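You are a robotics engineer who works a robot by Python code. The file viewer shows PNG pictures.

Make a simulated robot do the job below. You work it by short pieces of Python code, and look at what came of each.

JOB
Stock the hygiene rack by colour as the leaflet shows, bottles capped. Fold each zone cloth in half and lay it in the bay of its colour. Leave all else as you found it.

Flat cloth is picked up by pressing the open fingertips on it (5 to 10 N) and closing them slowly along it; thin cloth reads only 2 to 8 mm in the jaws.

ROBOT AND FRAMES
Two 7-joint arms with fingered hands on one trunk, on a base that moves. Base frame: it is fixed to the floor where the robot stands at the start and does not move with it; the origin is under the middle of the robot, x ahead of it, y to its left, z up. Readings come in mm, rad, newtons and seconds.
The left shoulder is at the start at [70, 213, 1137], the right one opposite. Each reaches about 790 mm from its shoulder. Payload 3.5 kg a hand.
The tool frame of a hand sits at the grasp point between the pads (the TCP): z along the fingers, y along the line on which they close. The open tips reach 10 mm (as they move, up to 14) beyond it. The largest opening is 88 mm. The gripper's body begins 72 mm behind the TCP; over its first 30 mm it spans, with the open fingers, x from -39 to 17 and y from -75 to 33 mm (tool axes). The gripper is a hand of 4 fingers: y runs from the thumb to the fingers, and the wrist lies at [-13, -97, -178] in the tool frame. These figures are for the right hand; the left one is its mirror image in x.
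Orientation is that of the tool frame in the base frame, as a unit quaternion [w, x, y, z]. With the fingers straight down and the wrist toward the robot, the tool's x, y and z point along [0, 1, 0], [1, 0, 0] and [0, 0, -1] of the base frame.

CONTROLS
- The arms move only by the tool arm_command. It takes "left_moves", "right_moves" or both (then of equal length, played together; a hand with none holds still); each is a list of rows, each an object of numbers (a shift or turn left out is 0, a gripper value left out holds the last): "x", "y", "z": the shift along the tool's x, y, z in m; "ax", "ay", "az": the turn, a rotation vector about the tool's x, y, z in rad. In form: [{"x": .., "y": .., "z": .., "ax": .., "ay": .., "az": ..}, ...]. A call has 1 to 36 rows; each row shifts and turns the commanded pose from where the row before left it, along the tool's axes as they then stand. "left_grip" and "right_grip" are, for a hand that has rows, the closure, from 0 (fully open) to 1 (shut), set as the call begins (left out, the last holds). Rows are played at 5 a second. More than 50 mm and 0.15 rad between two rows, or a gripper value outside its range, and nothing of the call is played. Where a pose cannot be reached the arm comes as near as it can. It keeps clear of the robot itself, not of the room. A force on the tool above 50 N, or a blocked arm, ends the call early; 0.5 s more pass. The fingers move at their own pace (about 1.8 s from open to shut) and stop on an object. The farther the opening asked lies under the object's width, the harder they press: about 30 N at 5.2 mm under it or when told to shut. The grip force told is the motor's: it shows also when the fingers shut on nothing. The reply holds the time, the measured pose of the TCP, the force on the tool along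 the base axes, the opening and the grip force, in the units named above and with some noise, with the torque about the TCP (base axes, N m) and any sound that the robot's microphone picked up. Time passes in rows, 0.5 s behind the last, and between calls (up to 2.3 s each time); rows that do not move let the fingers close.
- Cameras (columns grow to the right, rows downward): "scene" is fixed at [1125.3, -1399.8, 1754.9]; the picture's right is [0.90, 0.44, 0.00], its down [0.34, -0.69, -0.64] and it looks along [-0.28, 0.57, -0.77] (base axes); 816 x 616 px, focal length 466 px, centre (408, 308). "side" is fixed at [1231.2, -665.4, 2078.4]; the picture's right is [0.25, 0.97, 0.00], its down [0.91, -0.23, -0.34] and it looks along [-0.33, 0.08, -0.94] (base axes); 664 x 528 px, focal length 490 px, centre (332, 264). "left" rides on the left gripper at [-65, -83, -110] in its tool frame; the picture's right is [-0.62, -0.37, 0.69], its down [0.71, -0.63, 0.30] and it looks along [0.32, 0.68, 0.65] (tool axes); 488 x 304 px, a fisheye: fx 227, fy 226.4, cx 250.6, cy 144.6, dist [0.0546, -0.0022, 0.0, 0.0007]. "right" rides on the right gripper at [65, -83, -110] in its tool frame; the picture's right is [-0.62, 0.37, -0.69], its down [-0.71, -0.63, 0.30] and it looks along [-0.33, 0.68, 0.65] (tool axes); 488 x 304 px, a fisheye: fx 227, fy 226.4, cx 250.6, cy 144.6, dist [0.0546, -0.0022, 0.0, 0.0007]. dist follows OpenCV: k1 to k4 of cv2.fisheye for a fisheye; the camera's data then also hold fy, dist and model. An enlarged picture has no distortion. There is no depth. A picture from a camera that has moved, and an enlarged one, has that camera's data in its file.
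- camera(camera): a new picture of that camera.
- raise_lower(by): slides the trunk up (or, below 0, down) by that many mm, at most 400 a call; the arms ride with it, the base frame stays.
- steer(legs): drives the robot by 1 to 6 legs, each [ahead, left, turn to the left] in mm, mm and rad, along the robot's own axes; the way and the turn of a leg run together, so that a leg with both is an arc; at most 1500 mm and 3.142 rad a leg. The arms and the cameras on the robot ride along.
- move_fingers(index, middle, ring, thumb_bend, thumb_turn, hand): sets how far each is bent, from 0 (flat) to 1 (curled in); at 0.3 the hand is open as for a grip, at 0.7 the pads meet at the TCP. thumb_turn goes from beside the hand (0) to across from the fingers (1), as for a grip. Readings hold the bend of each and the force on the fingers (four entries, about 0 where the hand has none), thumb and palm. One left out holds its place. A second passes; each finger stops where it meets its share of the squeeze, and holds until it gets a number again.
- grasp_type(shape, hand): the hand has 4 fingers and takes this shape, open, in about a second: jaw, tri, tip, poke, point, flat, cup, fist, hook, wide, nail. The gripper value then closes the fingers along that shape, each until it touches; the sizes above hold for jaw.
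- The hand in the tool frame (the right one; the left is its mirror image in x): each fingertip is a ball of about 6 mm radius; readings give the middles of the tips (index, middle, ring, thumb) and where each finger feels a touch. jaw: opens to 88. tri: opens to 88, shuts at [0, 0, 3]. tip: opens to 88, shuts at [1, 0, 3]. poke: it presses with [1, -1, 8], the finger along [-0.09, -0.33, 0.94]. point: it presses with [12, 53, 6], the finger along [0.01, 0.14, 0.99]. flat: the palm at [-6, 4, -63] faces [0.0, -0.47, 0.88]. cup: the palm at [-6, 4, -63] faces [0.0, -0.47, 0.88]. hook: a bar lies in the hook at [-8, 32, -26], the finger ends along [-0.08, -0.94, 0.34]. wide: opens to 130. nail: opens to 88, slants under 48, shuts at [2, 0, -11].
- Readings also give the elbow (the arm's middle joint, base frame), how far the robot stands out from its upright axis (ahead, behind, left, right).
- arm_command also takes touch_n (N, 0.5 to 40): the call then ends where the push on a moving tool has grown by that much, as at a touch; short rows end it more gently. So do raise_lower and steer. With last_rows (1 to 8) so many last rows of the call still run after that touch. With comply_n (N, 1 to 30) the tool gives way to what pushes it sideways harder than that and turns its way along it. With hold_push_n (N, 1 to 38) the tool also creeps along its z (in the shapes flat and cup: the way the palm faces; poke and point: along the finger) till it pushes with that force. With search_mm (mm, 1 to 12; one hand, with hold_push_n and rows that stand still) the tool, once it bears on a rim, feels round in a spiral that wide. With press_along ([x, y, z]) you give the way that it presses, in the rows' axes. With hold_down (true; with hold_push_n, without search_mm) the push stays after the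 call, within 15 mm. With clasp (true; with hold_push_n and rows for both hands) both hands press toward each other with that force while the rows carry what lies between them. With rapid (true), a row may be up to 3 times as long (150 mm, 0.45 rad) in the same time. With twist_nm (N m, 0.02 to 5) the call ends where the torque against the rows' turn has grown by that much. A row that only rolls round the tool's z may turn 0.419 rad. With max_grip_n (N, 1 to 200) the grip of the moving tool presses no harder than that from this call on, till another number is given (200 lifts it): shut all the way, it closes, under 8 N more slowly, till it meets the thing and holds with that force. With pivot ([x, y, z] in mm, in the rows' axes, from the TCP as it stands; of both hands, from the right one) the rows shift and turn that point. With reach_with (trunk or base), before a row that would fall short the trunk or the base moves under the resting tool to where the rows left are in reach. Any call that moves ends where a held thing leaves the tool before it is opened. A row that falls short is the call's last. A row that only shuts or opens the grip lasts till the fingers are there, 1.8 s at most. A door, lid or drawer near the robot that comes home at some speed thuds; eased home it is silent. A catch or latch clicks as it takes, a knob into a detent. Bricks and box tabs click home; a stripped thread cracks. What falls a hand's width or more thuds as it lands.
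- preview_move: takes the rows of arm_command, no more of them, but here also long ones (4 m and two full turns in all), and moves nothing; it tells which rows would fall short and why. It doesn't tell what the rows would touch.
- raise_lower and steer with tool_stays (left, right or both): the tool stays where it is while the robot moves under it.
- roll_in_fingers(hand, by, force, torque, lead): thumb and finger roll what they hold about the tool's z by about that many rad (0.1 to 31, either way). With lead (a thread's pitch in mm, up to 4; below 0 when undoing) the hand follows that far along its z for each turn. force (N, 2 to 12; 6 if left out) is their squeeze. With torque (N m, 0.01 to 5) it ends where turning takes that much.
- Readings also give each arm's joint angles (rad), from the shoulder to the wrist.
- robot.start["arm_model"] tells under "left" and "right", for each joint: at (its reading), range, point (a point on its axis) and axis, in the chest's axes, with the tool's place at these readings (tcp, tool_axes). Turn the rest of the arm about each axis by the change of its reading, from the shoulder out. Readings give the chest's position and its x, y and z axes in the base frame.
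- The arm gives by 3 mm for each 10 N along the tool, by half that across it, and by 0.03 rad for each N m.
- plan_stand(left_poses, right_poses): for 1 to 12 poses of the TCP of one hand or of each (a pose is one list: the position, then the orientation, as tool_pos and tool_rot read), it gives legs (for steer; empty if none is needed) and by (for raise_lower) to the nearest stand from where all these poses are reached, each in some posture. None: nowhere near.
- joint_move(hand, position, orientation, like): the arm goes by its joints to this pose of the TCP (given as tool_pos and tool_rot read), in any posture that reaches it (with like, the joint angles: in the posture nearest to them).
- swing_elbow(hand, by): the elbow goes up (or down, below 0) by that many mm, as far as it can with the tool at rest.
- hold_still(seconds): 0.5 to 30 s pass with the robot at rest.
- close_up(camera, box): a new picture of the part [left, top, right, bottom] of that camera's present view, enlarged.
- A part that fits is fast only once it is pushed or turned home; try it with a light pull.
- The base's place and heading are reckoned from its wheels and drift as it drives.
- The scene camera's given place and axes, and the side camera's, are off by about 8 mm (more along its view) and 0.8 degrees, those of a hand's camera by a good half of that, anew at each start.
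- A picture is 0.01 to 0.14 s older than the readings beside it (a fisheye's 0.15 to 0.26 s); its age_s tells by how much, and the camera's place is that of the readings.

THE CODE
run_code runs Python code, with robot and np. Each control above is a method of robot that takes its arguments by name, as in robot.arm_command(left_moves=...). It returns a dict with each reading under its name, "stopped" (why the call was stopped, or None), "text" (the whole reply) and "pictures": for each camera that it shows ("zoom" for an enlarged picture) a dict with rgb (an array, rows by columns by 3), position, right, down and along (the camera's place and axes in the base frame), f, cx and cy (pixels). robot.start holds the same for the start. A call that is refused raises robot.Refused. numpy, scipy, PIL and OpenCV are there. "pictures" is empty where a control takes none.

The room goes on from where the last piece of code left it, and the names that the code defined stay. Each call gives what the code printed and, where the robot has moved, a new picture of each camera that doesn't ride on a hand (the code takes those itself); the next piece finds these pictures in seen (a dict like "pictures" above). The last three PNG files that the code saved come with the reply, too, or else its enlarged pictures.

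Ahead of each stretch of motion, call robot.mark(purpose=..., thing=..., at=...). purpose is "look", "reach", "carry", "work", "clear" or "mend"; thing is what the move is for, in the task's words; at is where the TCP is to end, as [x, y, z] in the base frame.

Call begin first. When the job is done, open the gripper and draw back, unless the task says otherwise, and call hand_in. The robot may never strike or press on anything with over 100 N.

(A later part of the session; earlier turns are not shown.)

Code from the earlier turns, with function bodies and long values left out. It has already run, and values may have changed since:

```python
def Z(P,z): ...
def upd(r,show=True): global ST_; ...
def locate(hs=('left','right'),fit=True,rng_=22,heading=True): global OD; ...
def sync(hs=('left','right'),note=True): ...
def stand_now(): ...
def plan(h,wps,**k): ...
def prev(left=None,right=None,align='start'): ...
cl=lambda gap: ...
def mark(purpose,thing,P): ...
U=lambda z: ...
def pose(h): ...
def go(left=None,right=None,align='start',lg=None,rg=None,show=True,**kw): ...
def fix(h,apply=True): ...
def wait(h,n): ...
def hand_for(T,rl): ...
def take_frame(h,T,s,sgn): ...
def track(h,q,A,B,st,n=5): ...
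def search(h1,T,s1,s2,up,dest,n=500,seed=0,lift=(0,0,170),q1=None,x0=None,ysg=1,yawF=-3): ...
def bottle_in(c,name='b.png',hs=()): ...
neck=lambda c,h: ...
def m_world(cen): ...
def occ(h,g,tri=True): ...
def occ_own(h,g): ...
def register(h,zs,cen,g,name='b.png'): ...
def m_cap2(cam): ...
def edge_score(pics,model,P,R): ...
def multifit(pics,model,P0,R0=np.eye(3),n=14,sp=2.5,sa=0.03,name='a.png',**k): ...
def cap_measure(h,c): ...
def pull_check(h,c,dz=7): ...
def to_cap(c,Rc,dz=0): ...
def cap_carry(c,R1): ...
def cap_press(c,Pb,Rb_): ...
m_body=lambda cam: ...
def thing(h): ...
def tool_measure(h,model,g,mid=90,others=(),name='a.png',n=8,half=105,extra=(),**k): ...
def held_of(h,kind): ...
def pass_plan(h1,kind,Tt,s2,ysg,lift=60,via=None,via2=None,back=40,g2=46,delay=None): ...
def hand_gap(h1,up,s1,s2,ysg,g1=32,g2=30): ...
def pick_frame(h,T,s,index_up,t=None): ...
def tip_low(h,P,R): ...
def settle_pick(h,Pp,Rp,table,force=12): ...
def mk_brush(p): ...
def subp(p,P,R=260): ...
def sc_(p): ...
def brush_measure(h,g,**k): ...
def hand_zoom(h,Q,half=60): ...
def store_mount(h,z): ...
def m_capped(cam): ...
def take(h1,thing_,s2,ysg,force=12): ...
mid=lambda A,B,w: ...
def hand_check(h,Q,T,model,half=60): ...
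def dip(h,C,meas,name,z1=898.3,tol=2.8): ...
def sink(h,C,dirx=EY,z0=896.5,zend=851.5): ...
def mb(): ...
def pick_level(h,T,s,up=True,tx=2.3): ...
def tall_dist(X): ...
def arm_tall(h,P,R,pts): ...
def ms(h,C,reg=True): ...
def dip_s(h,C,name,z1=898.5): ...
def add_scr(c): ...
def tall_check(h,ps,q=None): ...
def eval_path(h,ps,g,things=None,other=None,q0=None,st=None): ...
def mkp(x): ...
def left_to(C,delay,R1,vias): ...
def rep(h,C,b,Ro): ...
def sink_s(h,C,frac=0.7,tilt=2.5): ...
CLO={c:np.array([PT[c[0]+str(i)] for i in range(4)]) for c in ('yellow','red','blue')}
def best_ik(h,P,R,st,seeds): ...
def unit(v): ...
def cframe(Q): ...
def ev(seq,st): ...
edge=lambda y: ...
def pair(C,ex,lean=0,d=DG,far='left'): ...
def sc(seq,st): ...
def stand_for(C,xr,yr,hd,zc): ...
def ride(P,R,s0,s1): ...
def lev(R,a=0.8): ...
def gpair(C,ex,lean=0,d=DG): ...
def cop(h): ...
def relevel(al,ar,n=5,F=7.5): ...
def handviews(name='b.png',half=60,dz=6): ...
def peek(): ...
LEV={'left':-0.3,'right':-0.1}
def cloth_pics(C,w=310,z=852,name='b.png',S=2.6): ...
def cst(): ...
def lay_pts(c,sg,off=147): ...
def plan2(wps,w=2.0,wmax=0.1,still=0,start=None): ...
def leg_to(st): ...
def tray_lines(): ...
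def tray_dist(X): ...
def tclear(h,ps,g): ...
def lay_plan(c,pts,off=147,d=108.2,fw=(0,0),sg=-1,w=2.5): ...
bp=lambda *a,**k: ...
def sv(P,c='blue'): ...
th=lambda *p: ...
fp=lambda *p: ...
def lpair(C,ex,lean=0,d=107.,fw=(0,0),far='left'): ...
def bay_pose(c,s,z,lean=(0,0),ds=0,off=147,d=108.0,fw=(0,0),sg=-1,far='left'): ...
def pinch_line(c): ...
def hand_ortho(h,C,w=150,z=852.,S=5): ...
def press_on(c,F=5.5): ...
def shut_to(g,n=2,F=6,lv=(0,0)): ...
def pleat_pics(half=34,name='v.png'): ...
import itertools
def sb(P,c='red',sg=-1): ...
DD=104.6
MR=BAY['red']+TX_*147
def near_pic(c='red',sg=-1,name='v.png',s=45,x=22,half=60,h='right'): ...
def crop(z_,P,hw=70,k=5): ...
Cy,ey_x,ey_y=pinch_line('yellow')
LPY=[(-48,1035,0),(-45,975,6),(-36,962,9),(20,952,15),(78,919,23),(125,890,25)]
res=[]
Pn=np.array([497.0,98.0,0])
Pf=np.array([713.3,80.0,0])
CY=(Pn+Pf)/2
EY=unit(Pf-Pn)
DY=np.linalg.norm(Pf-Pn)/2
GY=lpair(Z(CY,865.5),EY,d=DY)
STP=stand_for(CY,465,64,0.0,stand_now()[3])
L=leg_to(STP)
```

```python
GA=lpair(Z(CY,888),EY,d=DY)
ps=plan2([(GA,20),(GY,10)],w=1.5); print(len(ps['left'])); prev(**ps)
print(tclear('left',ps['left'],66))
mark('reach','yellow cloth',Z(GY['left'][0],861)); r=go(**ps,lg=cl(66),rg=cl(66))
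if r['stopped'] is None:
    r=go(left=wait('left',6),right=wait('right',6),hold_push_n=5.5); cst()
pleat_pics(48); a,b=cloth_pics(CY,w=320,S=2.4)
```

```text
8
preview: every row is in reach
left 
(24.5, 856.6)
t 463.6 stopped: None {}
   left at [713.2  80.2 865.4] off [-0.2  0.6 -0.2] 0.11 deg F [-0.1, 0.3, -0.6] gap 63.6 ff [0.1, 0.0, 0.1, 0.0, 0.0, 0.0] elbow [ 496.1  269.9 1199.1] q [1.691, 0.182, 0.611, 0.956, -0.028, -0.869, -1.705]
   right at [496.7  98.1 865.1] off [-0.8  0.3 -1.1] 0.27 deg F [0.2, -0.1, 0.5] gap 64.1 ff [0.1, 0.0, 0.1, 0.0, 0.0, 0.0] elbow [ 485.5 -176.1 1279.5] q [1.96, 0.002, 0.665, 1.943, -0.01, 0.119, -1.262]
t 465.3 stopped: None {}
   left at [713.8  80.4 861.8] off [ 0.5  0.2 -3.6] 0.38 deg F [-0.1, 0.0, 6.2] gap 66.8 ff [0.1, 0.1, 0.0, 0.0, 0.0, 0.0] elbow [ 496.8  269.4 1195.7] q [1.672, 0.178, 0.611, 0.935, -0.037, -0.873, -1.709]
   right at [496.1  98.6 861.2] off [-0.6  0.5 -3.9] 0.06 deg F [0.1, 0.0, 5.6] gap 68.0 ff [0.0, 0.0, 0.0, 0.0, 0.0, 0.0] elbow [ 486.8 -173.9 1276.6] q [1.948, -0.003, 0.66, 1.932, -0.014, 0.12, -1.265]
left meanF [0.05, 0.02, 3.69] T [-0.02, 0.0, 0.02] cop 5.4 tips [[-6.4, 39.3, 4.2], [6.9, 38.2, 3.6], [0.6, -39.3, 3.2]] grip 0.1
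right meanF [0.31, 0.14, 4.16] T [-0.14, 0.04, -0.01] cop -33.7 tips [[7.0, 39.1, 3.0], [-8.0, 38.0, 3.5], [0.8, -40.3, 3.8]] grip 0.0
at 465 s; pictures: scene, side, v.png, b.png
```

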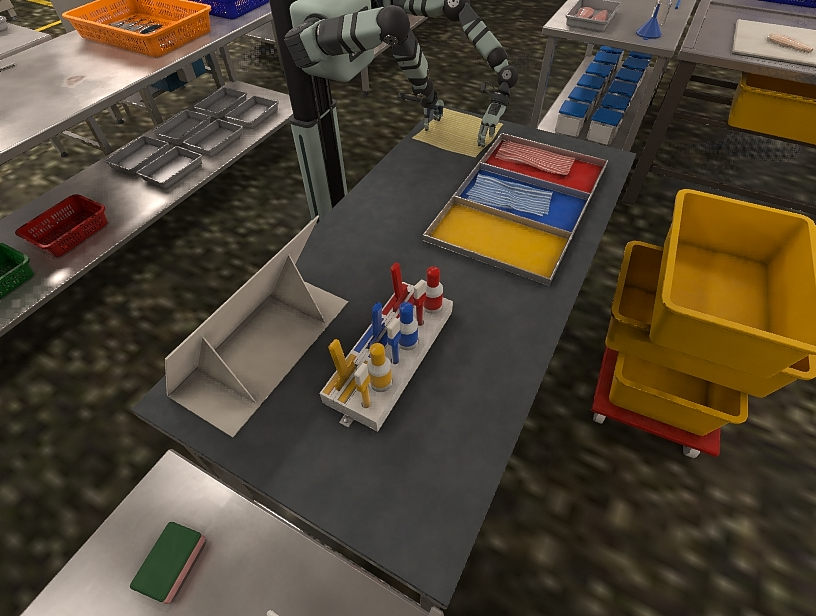

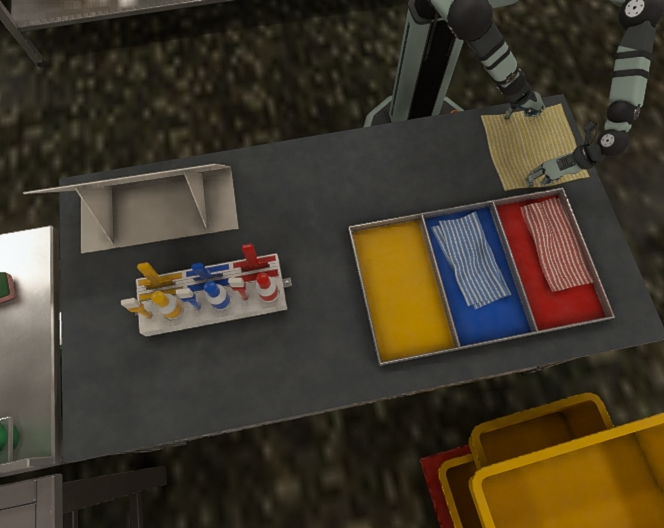

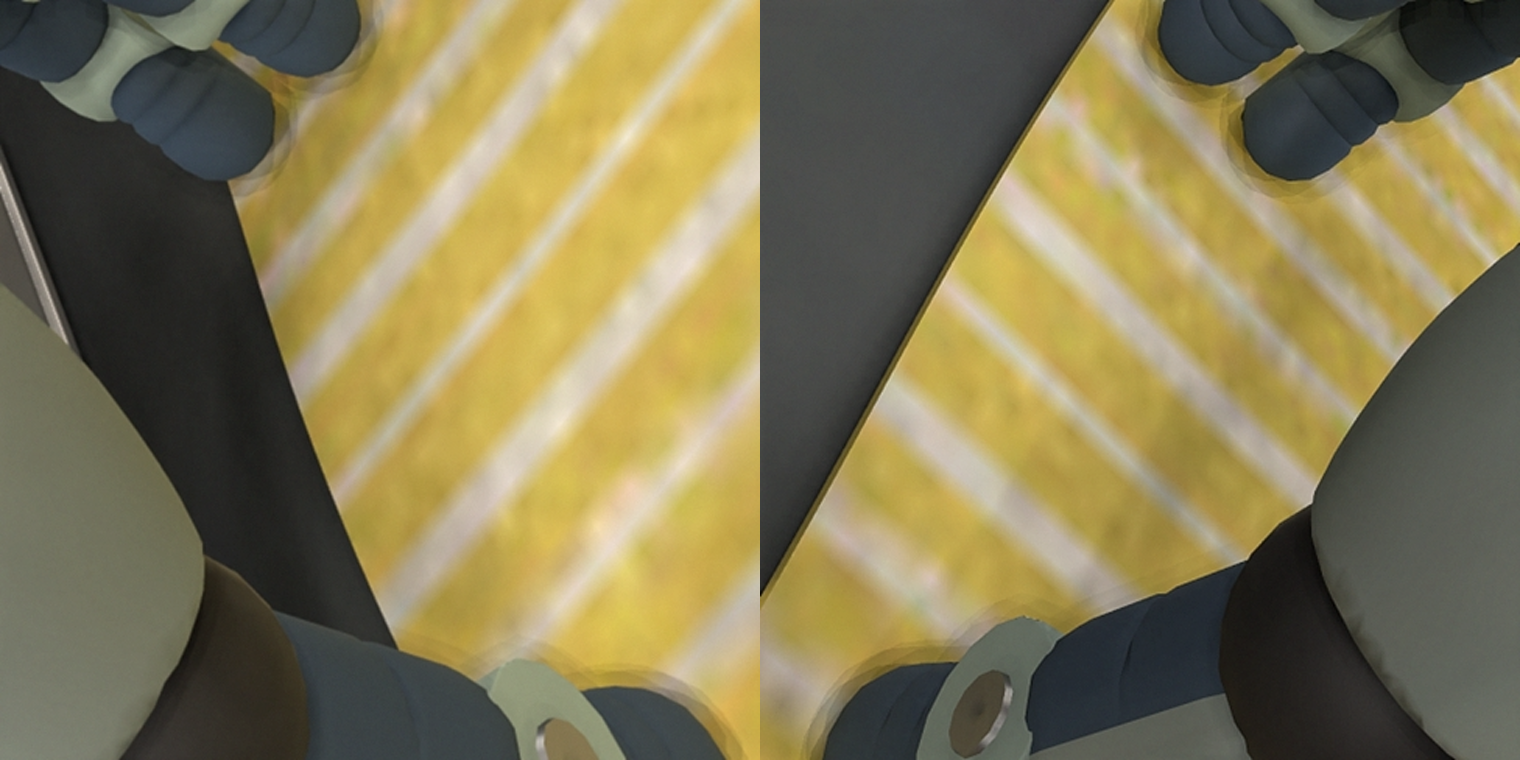

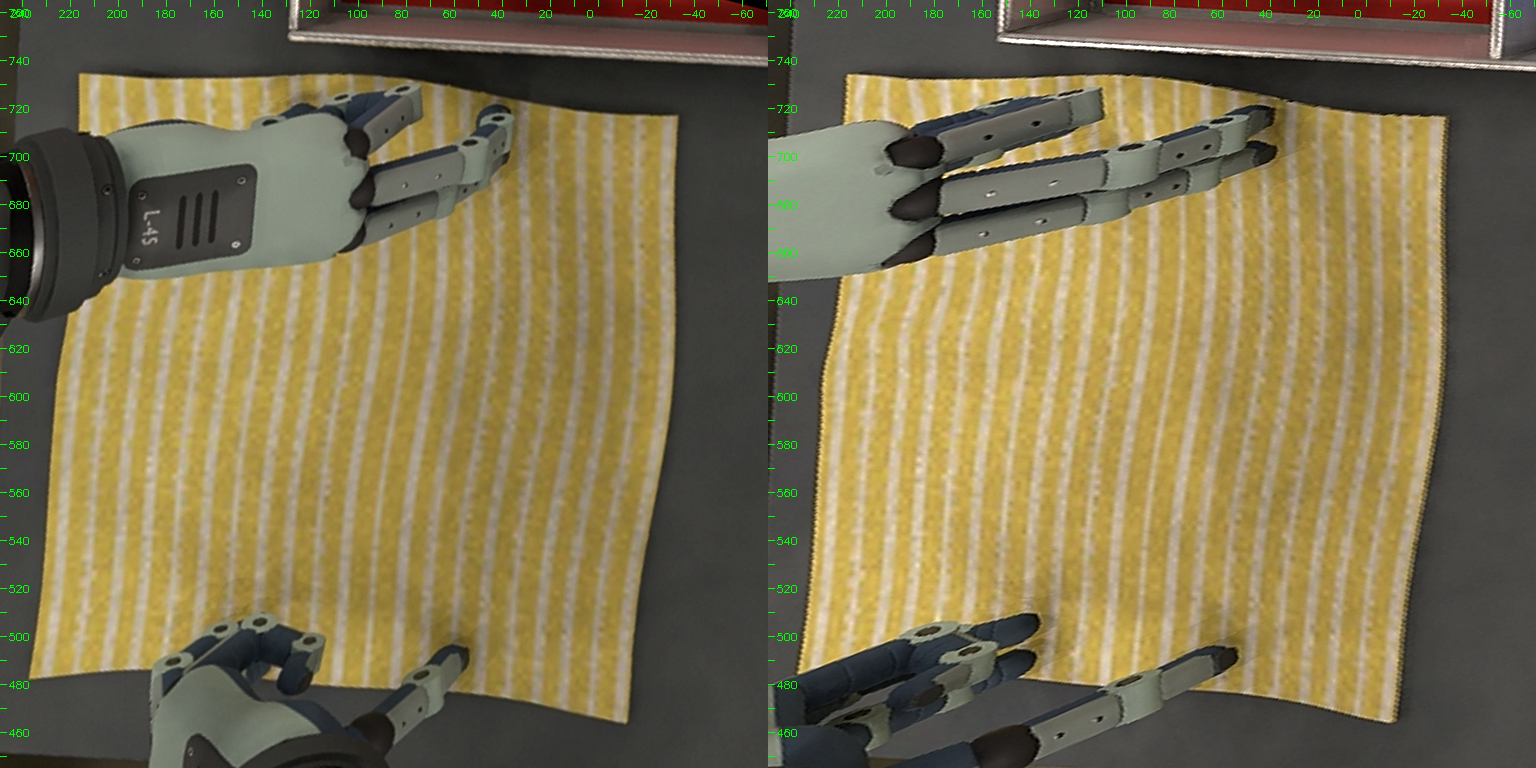

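```python
P,R=pose('right'); LEV['right']+=0.55
mark('work','yellow cloth',pose('left')[0])
r=go(left=wait('left',3),right=[(P,lev(R,0.55))]*3,hold_push_n=6); cst()
```

```text
t 466.4 stopped: None {}
   left at [714.   78.3 860.8] off [ 0.2 -2.1 -1. ] 0.20 deg F [-0.7, -2.2, 3.5] gap 29.6 ff [0.0, 0.0, 0.0, 0.0, 0.0, 0.0] elbow [ 496.8  269.4 1195.7] q [1.67, 0.176, 0.613, 0.935, -0.037, -0.873, -1.707]
   right at [496.3  98.1 861.3] off [ 0.1 -0.5  0.1] 0.47 deg F [0.7, 0.2, 6.7] gap 66.0 ff [0.0, 0.0, 0.0, 0.1, 0.1, 0.0] elbow [ 489.3 -173.8 1275.8] q [1.953, -0.009, 0.661, 1.936, -0.009, 0.129, -1.26]
left meanF [0.17, -0.28, 5.34] T [-0.13, 0.04, 0.02] cop 24.3 tips [[-6.4, 23.6, 3.1], [7.3, 17.2, 1.7], [-1.6, -14.0, 1.1]] grip 2.6
right meanF [0.12, -0.55, 5.7] T [0.04, -0.02, -0.02] cop 7.0 tips [[7.0, 39.1, 3.0], [-6.5, 38.8, 3.1], [0.1, -38.7, 2.9]] grip 0.0
at 467 s; pictures: scene, side
```

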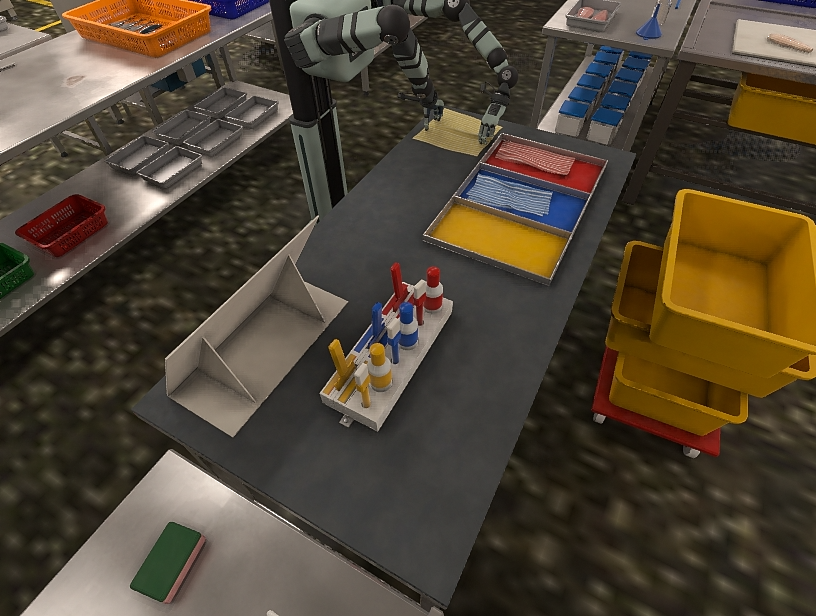

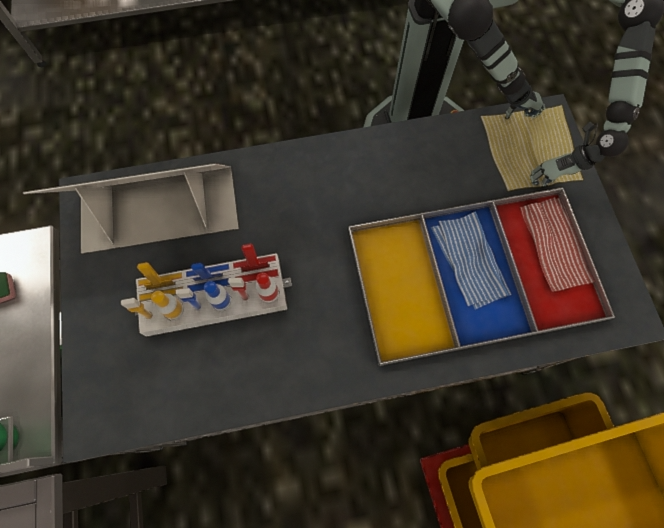

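```python
r=go(left=wait('left',6),right=wait('right',6),lg=1.0,rg=1.0,hold_push_n=6); cst()
pleat_pics(45); a,b=cloth_pics(CY,w=320,S=2.4)
```

```text
t 468.6 stopped: stopped in row 4 (left hand): the held thing left the tool; the commanded pose is now the measured one {'stopped in row 4 (left hand)': 'the held thing left the tool; the commanded pose is now the measured one'}
   left at [713.   82.3 860.5] off [-0.9  3.9 -0.3] 0.34 deg F [-1.4, 3.5, 9.8] gap 0.0 ff [0.0, 0.0, 0.1, 0.0, 0.1, 0.0] elbow [ 496.2  267.  1195.3] q [1.674, 0.176, 0.607, 0.941, -0.035, -0.867, -1.707]
   right at [495.5 101.2 861.3] off [-0.7  3.1  0. ] 0.17 deg F [0.5, 0.9, 1.2] gap 39.8 ff [0.1, 0.0, 0.0, 0.1, 0.1, 0.0] elbow [ 488.6 -176.2 1276.8] q [1.951, -0.01, 0.663, 1.932, -0.01, 0.126, -1.258]
left meanF [0.4, -1.3, 4.64] T [0.01, 0.13, -0.03] cop -2.2 tips [[-7.0, 0.5, 2.1], [7.8, -4.9, -0.4], [-0.6, 8.4, -0.8]] grip 0.1
right meanF [0.21, 1.6, 6.02] T [0.04, -0.03, -0.01] cop 6.6 tips [[7.2, 23.7, 4.1], [-7.1, 26.6, 2.1], [0.0, -27.3, 2.5]] grip 0.1
at 470 s; pictures: scene, side, v.png, b.png
```

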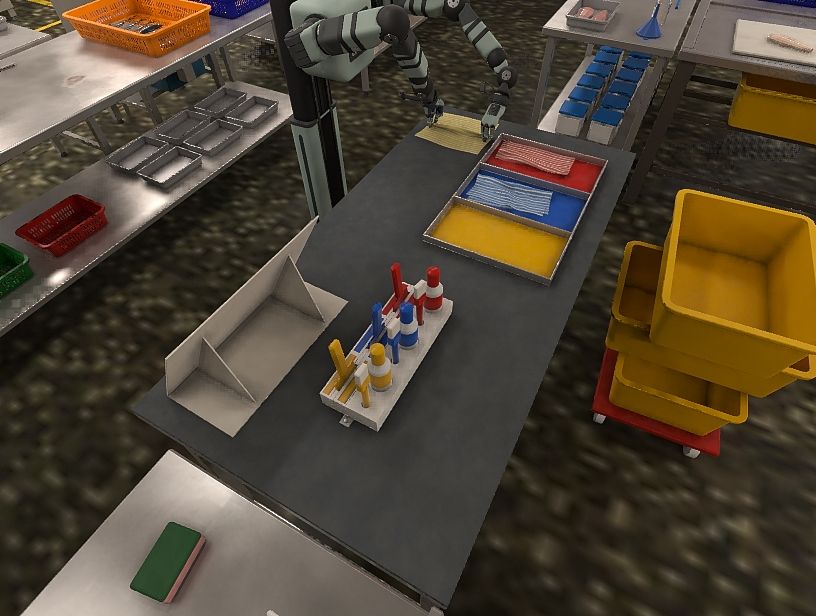

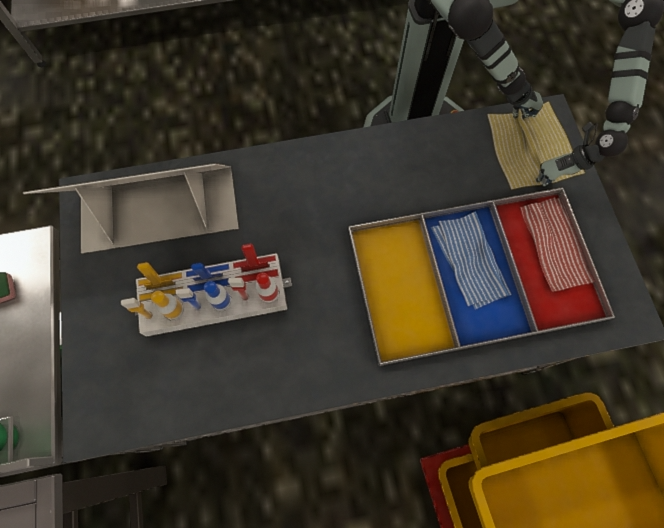

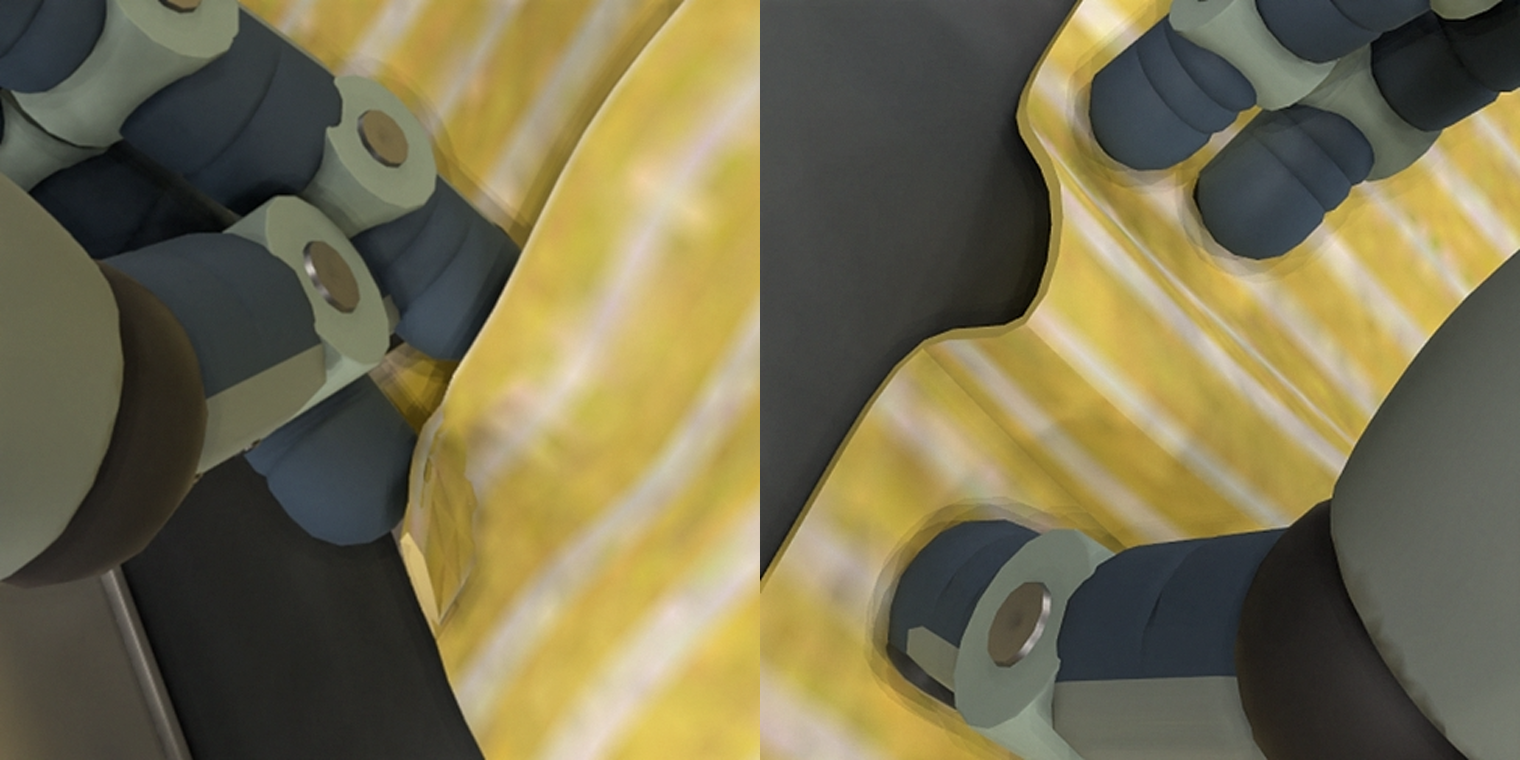

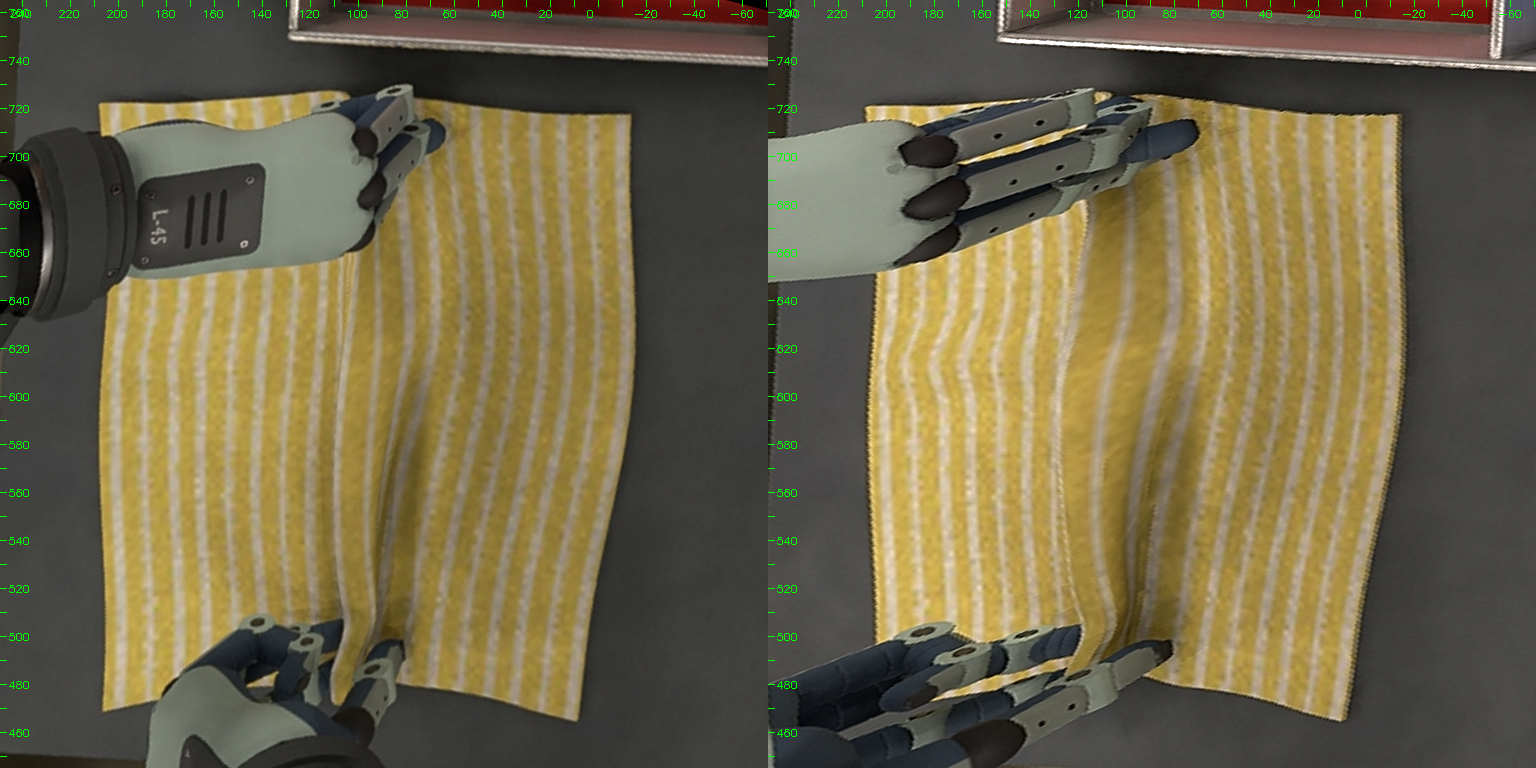

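```python
mark('work','yellow cloth',pose('right')[0])
r=go(right=wait('right',5),rg=1.0,hold_push_n=6); cst()
pleat_pics(45); a,b=cloth_pics(CY,w=320,S=2.4)
```

```text
t 471.6 stopped: None {}
   right at [496.   99.3 861. ] off [ 0.4 -1.8 -0.3] 0.11 deg F [-0.8, -2.7, 6.1] gap 0.0 ff [0.0, 0.0, 0.1, 0.0, 0.1, 0.1] elbow [ 488.6 -176.2 1276.8] q [1.951, -0.01, 0.661, 1.93, -0.009, 0.124, -1.258]
left meanF [0.23, -0.55, 5.55] T [-0.04, 0.09, -0.01] cop 7.2 tips [[-7.1, -1.8, 1.6], [9.2, -12.1, -3.4], [0.0, 12.5, -2.9]] grip 30.3
right meanF [-0.98, -1.63, 5.37] T [-0.03, 0.02, -0.05] cop -5.6 tips [[7.1, 1.4, 2.8], [-6.4, 1.5, 1.7], [-1.9, -9.2, 1.9]] grip 30.3
at 473 s; pictures: scene, side, v.png, b.png
```

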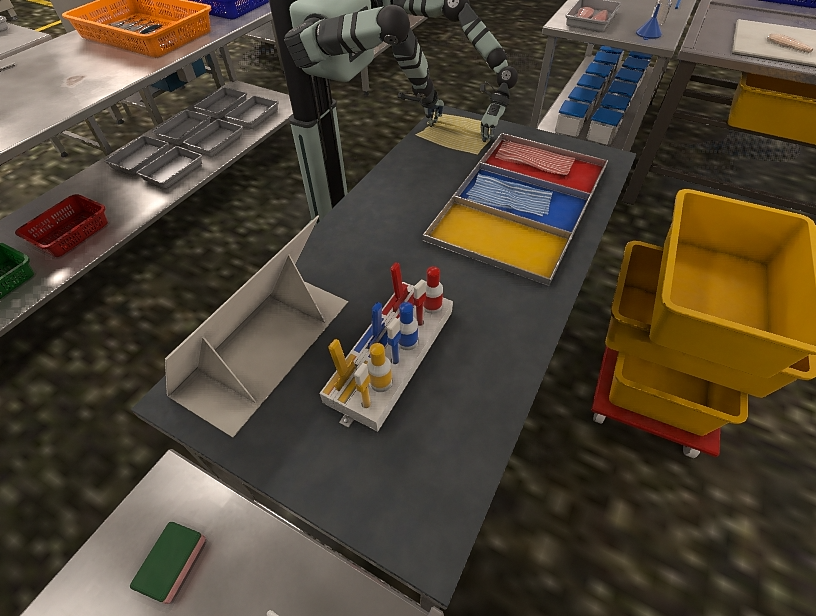

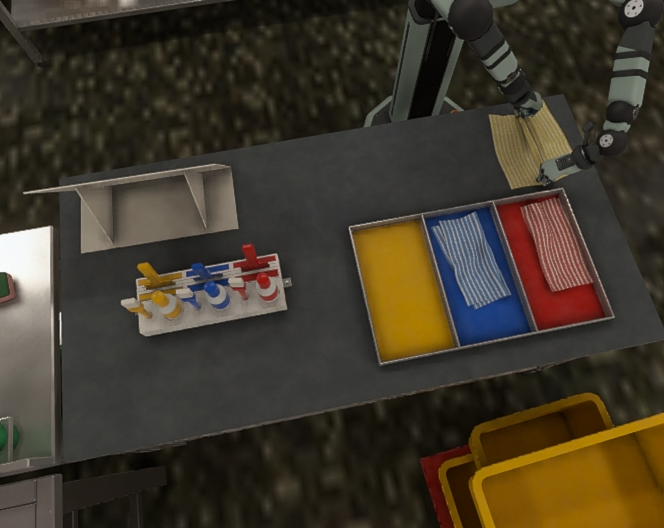

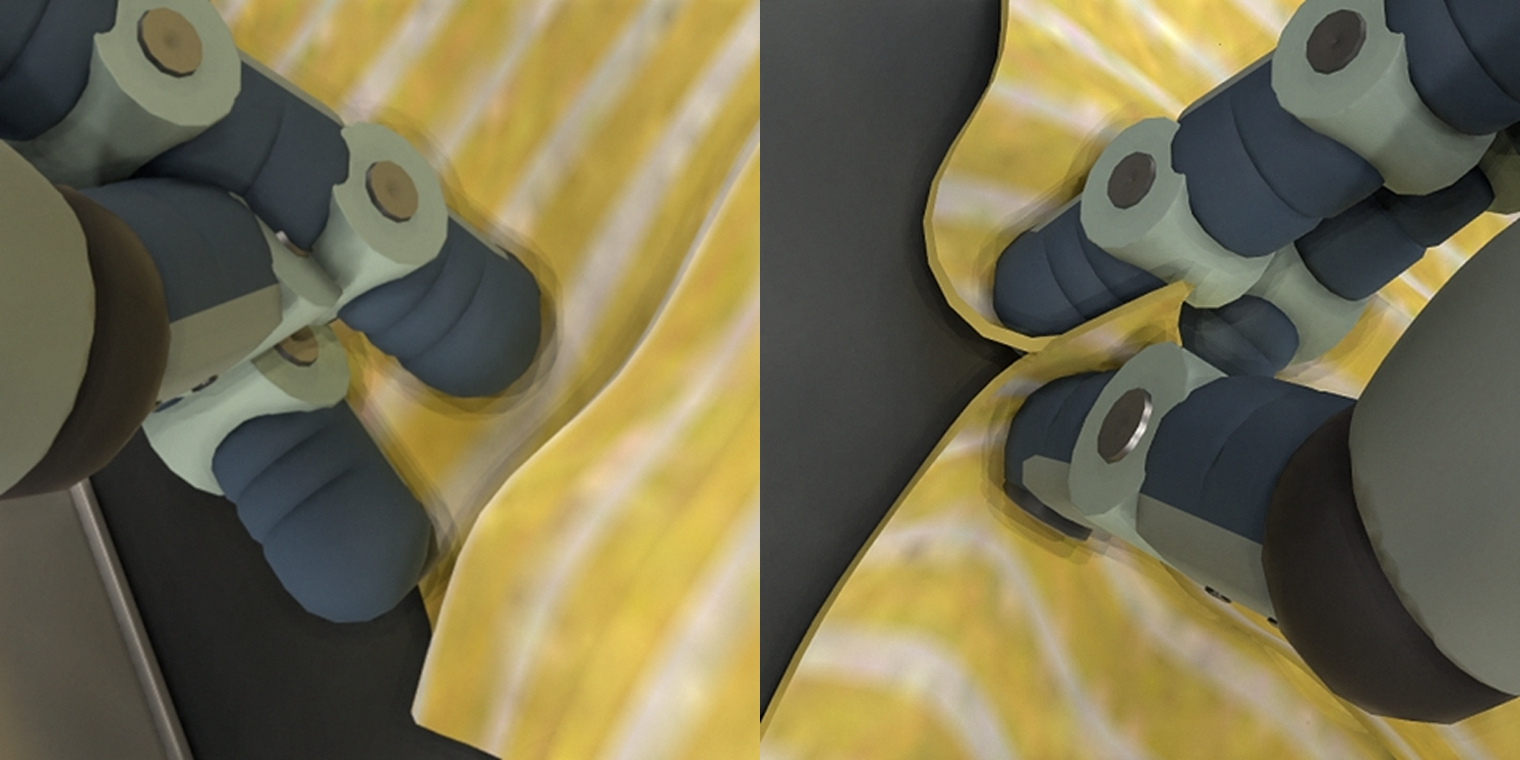

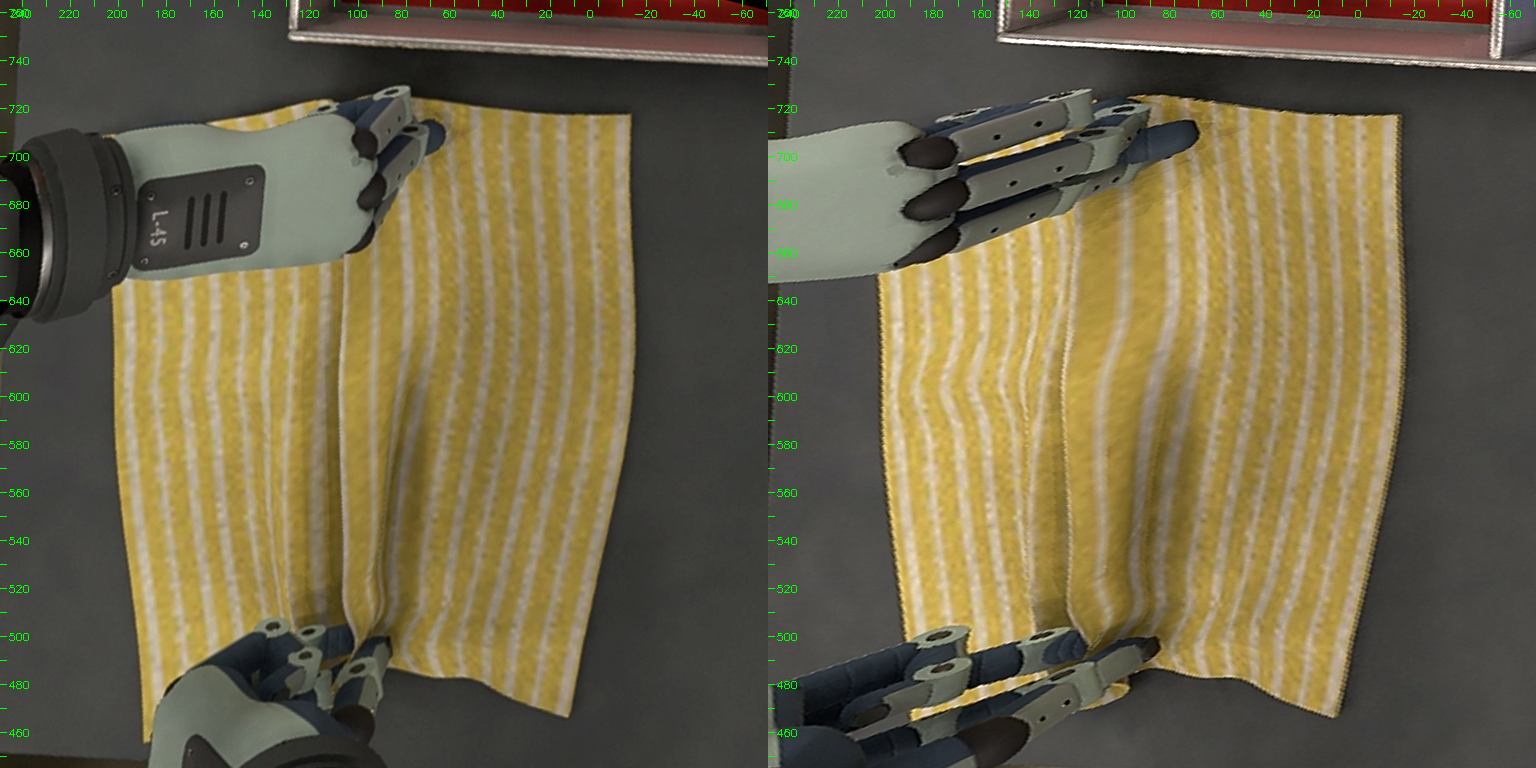

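```python
P,R=pose('left')
mark('mend','yellow cloth',P+U(32))
r=go(left=[(P+U(10),R)])
r=go(left=[(P+U(24),R),(P+U(32),R),(P+U(32),R),(P+U(32),R),(P+U(32),R)],lg=cl(60)); cst()
handviews('v.png',half=60,dz=25); a,b=cloth_pics(CY,w=320,S=2.4)
```

```text
t 473.8 stopped: None {}
   left at [712.7  79.3 869.4] off [-1.9  1.  -2.1] 0.19 deg F [0.3, 0.1, -0.4] gap 0.0 ff [0.0, 0.0, 0.1, 0.0, 0.1, 0.0] elbow [ 495.8  269.1 1203.3] q [1.696, 0.183, 0.607, 0.969, -0.033, -0.864, -1.7]
t 475.3 stopped: None {}
   left at [713.4  79.2 891.6] off [ 0.1  0.6 -1.6] 0.16 deg F [0.5, 1.0, 0.5] gap 59.9 ff [0.1, 0.0, 0.1, 0.0, 0.0, 0.0] elbow [ 493.5  271.2 1219.8] q [1.754, 0.194, 0.609, 1.011, -0.026, -0.873, -1.679]
left meanF [-0.24, 0.27, -0.03] T [0.01, 0.01, 0.04] cop -10.0 tips [[-7.3, 36.4, 3.3], [6.8, 36.2, 3.2], [0.5, -37.8, 2.7]] grip 0.1
right meanF [-1.21, -2.21, 6.79] T [-0.06, 0.02, 0.0] cop -8.8 tips [[7.1, 1.4, 2.8], [-7.8, 0.0, 2.4], [-1.3, -9.1, 2.0]] grip 30.1
at 475 s; pictures: scene, side, v.png, b.png
```

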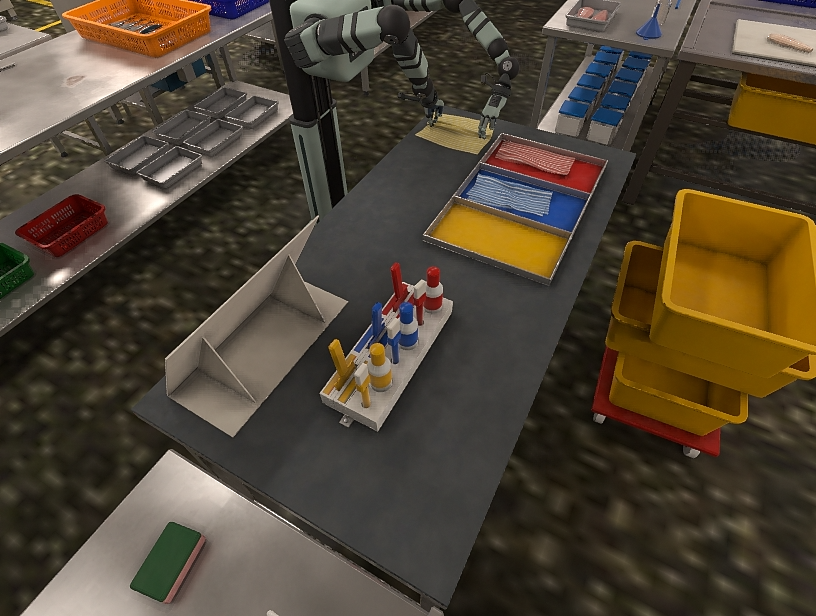

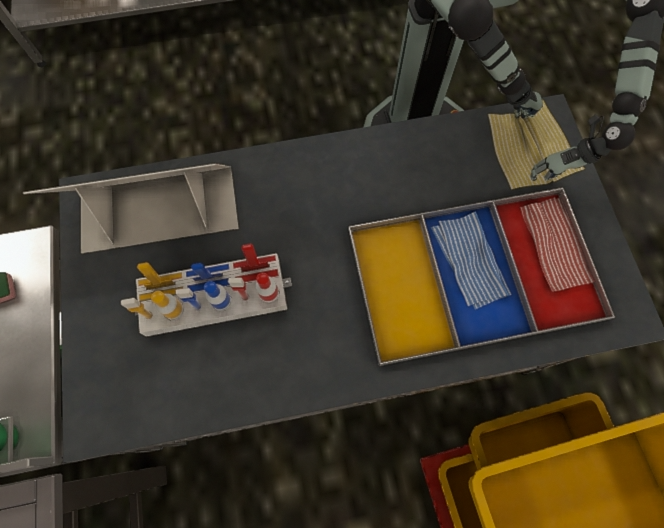

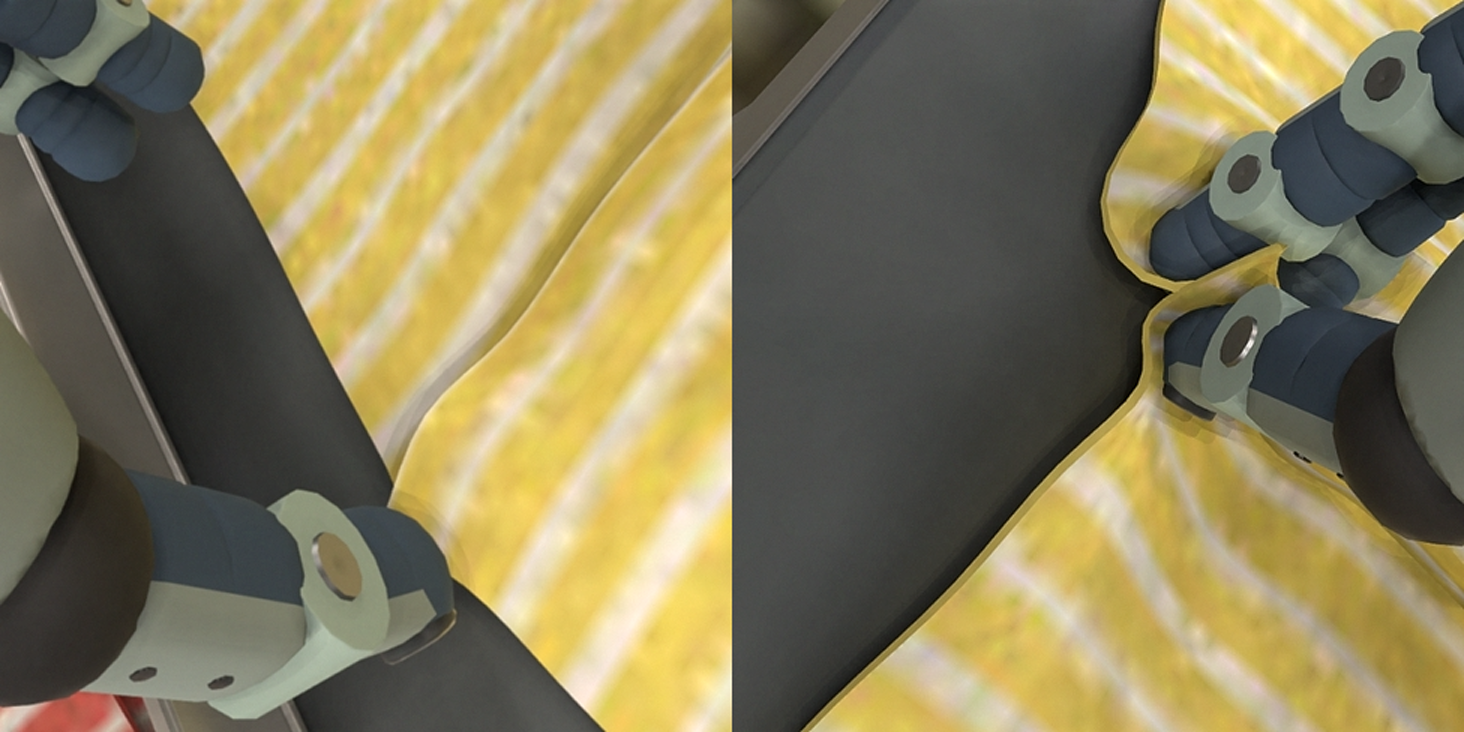

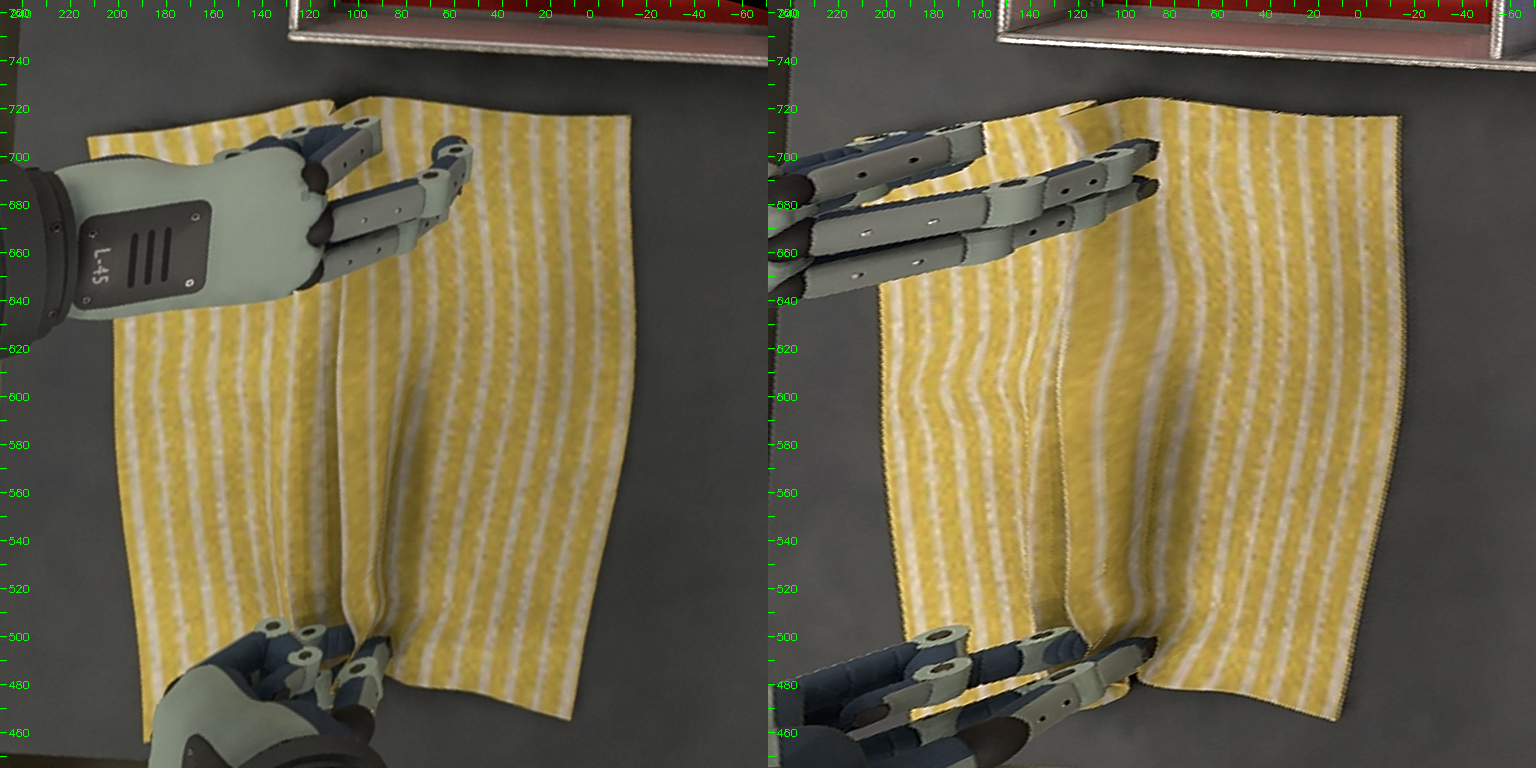

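```python
P,R=pose('left')
Pt=np.array([704.0,92.5,865.0])
ps=plan('left',[(Z(Pt,884),R,10),(Pt,R,9)],w=1.5) if False else plan2([({'left':(Z(Pt,884),R)},10),({'left':(Pt,R)},9)],w=1.5)['left']
print(len(ps))
mark('reach','yellow cloth',Z(Pt,861))
r=go(left=ps,lg=cl(40))
r=go(left=wait('left',4),hold_push_n=3); cst()
pleat_pics(40); a,b=cloth_pics(CY,w=320,S=2.4)
```

```text
6
t 476.8 stopped: None {}
   left at [703.9  92.3 864.4] off [-0.3 -0.7 -1.8] 0.18 deg F [-0.2, -0.1, -0.2] gap 39.3 ff [0.1, 0.0, 0.0, 0.0, 0.0, 0.0] elbow [ 494.5  277.5 1206.9] q [1.719, 0.22, 0.581, 1.037, -0.054, -0.834, -1.709]
t 478.0 stopped: None {}
   left at [703.2  92.6 861.2] off [-0.7  0.3 -3.2] 0.05 deg F [0.3, 0.0, 4.7] gap 39.6 ff [0.0, 0.0, 0.0, 0.0, 0.0, 0.0] elbow [ 492.5  277.6 1206.4] q [1.712, 0.22, 0.581, 1.031, -0.058, -0.833, -1.71]
left meanF [-0.14, 0.24, 1.48] T [0.03, -0.02, 0.02] cop -20.3 tips [[-6.9, 24.5, 2.8], [7.2, 25.0, 2.7], [0.2, -27.5, 1.7]] grip 0.1
right meanF [-1.2, -2.07, 6.71] T [-0.04, 0.01, -0.02] cop -6.0 tips [[7.1, 1.4, 2.8], [-7.8, 0.0, 2.4], [-1.3, -9.1, 2.0]] grip 30.1
at 478 s; pictures: scene, side, v.png, b.png
```

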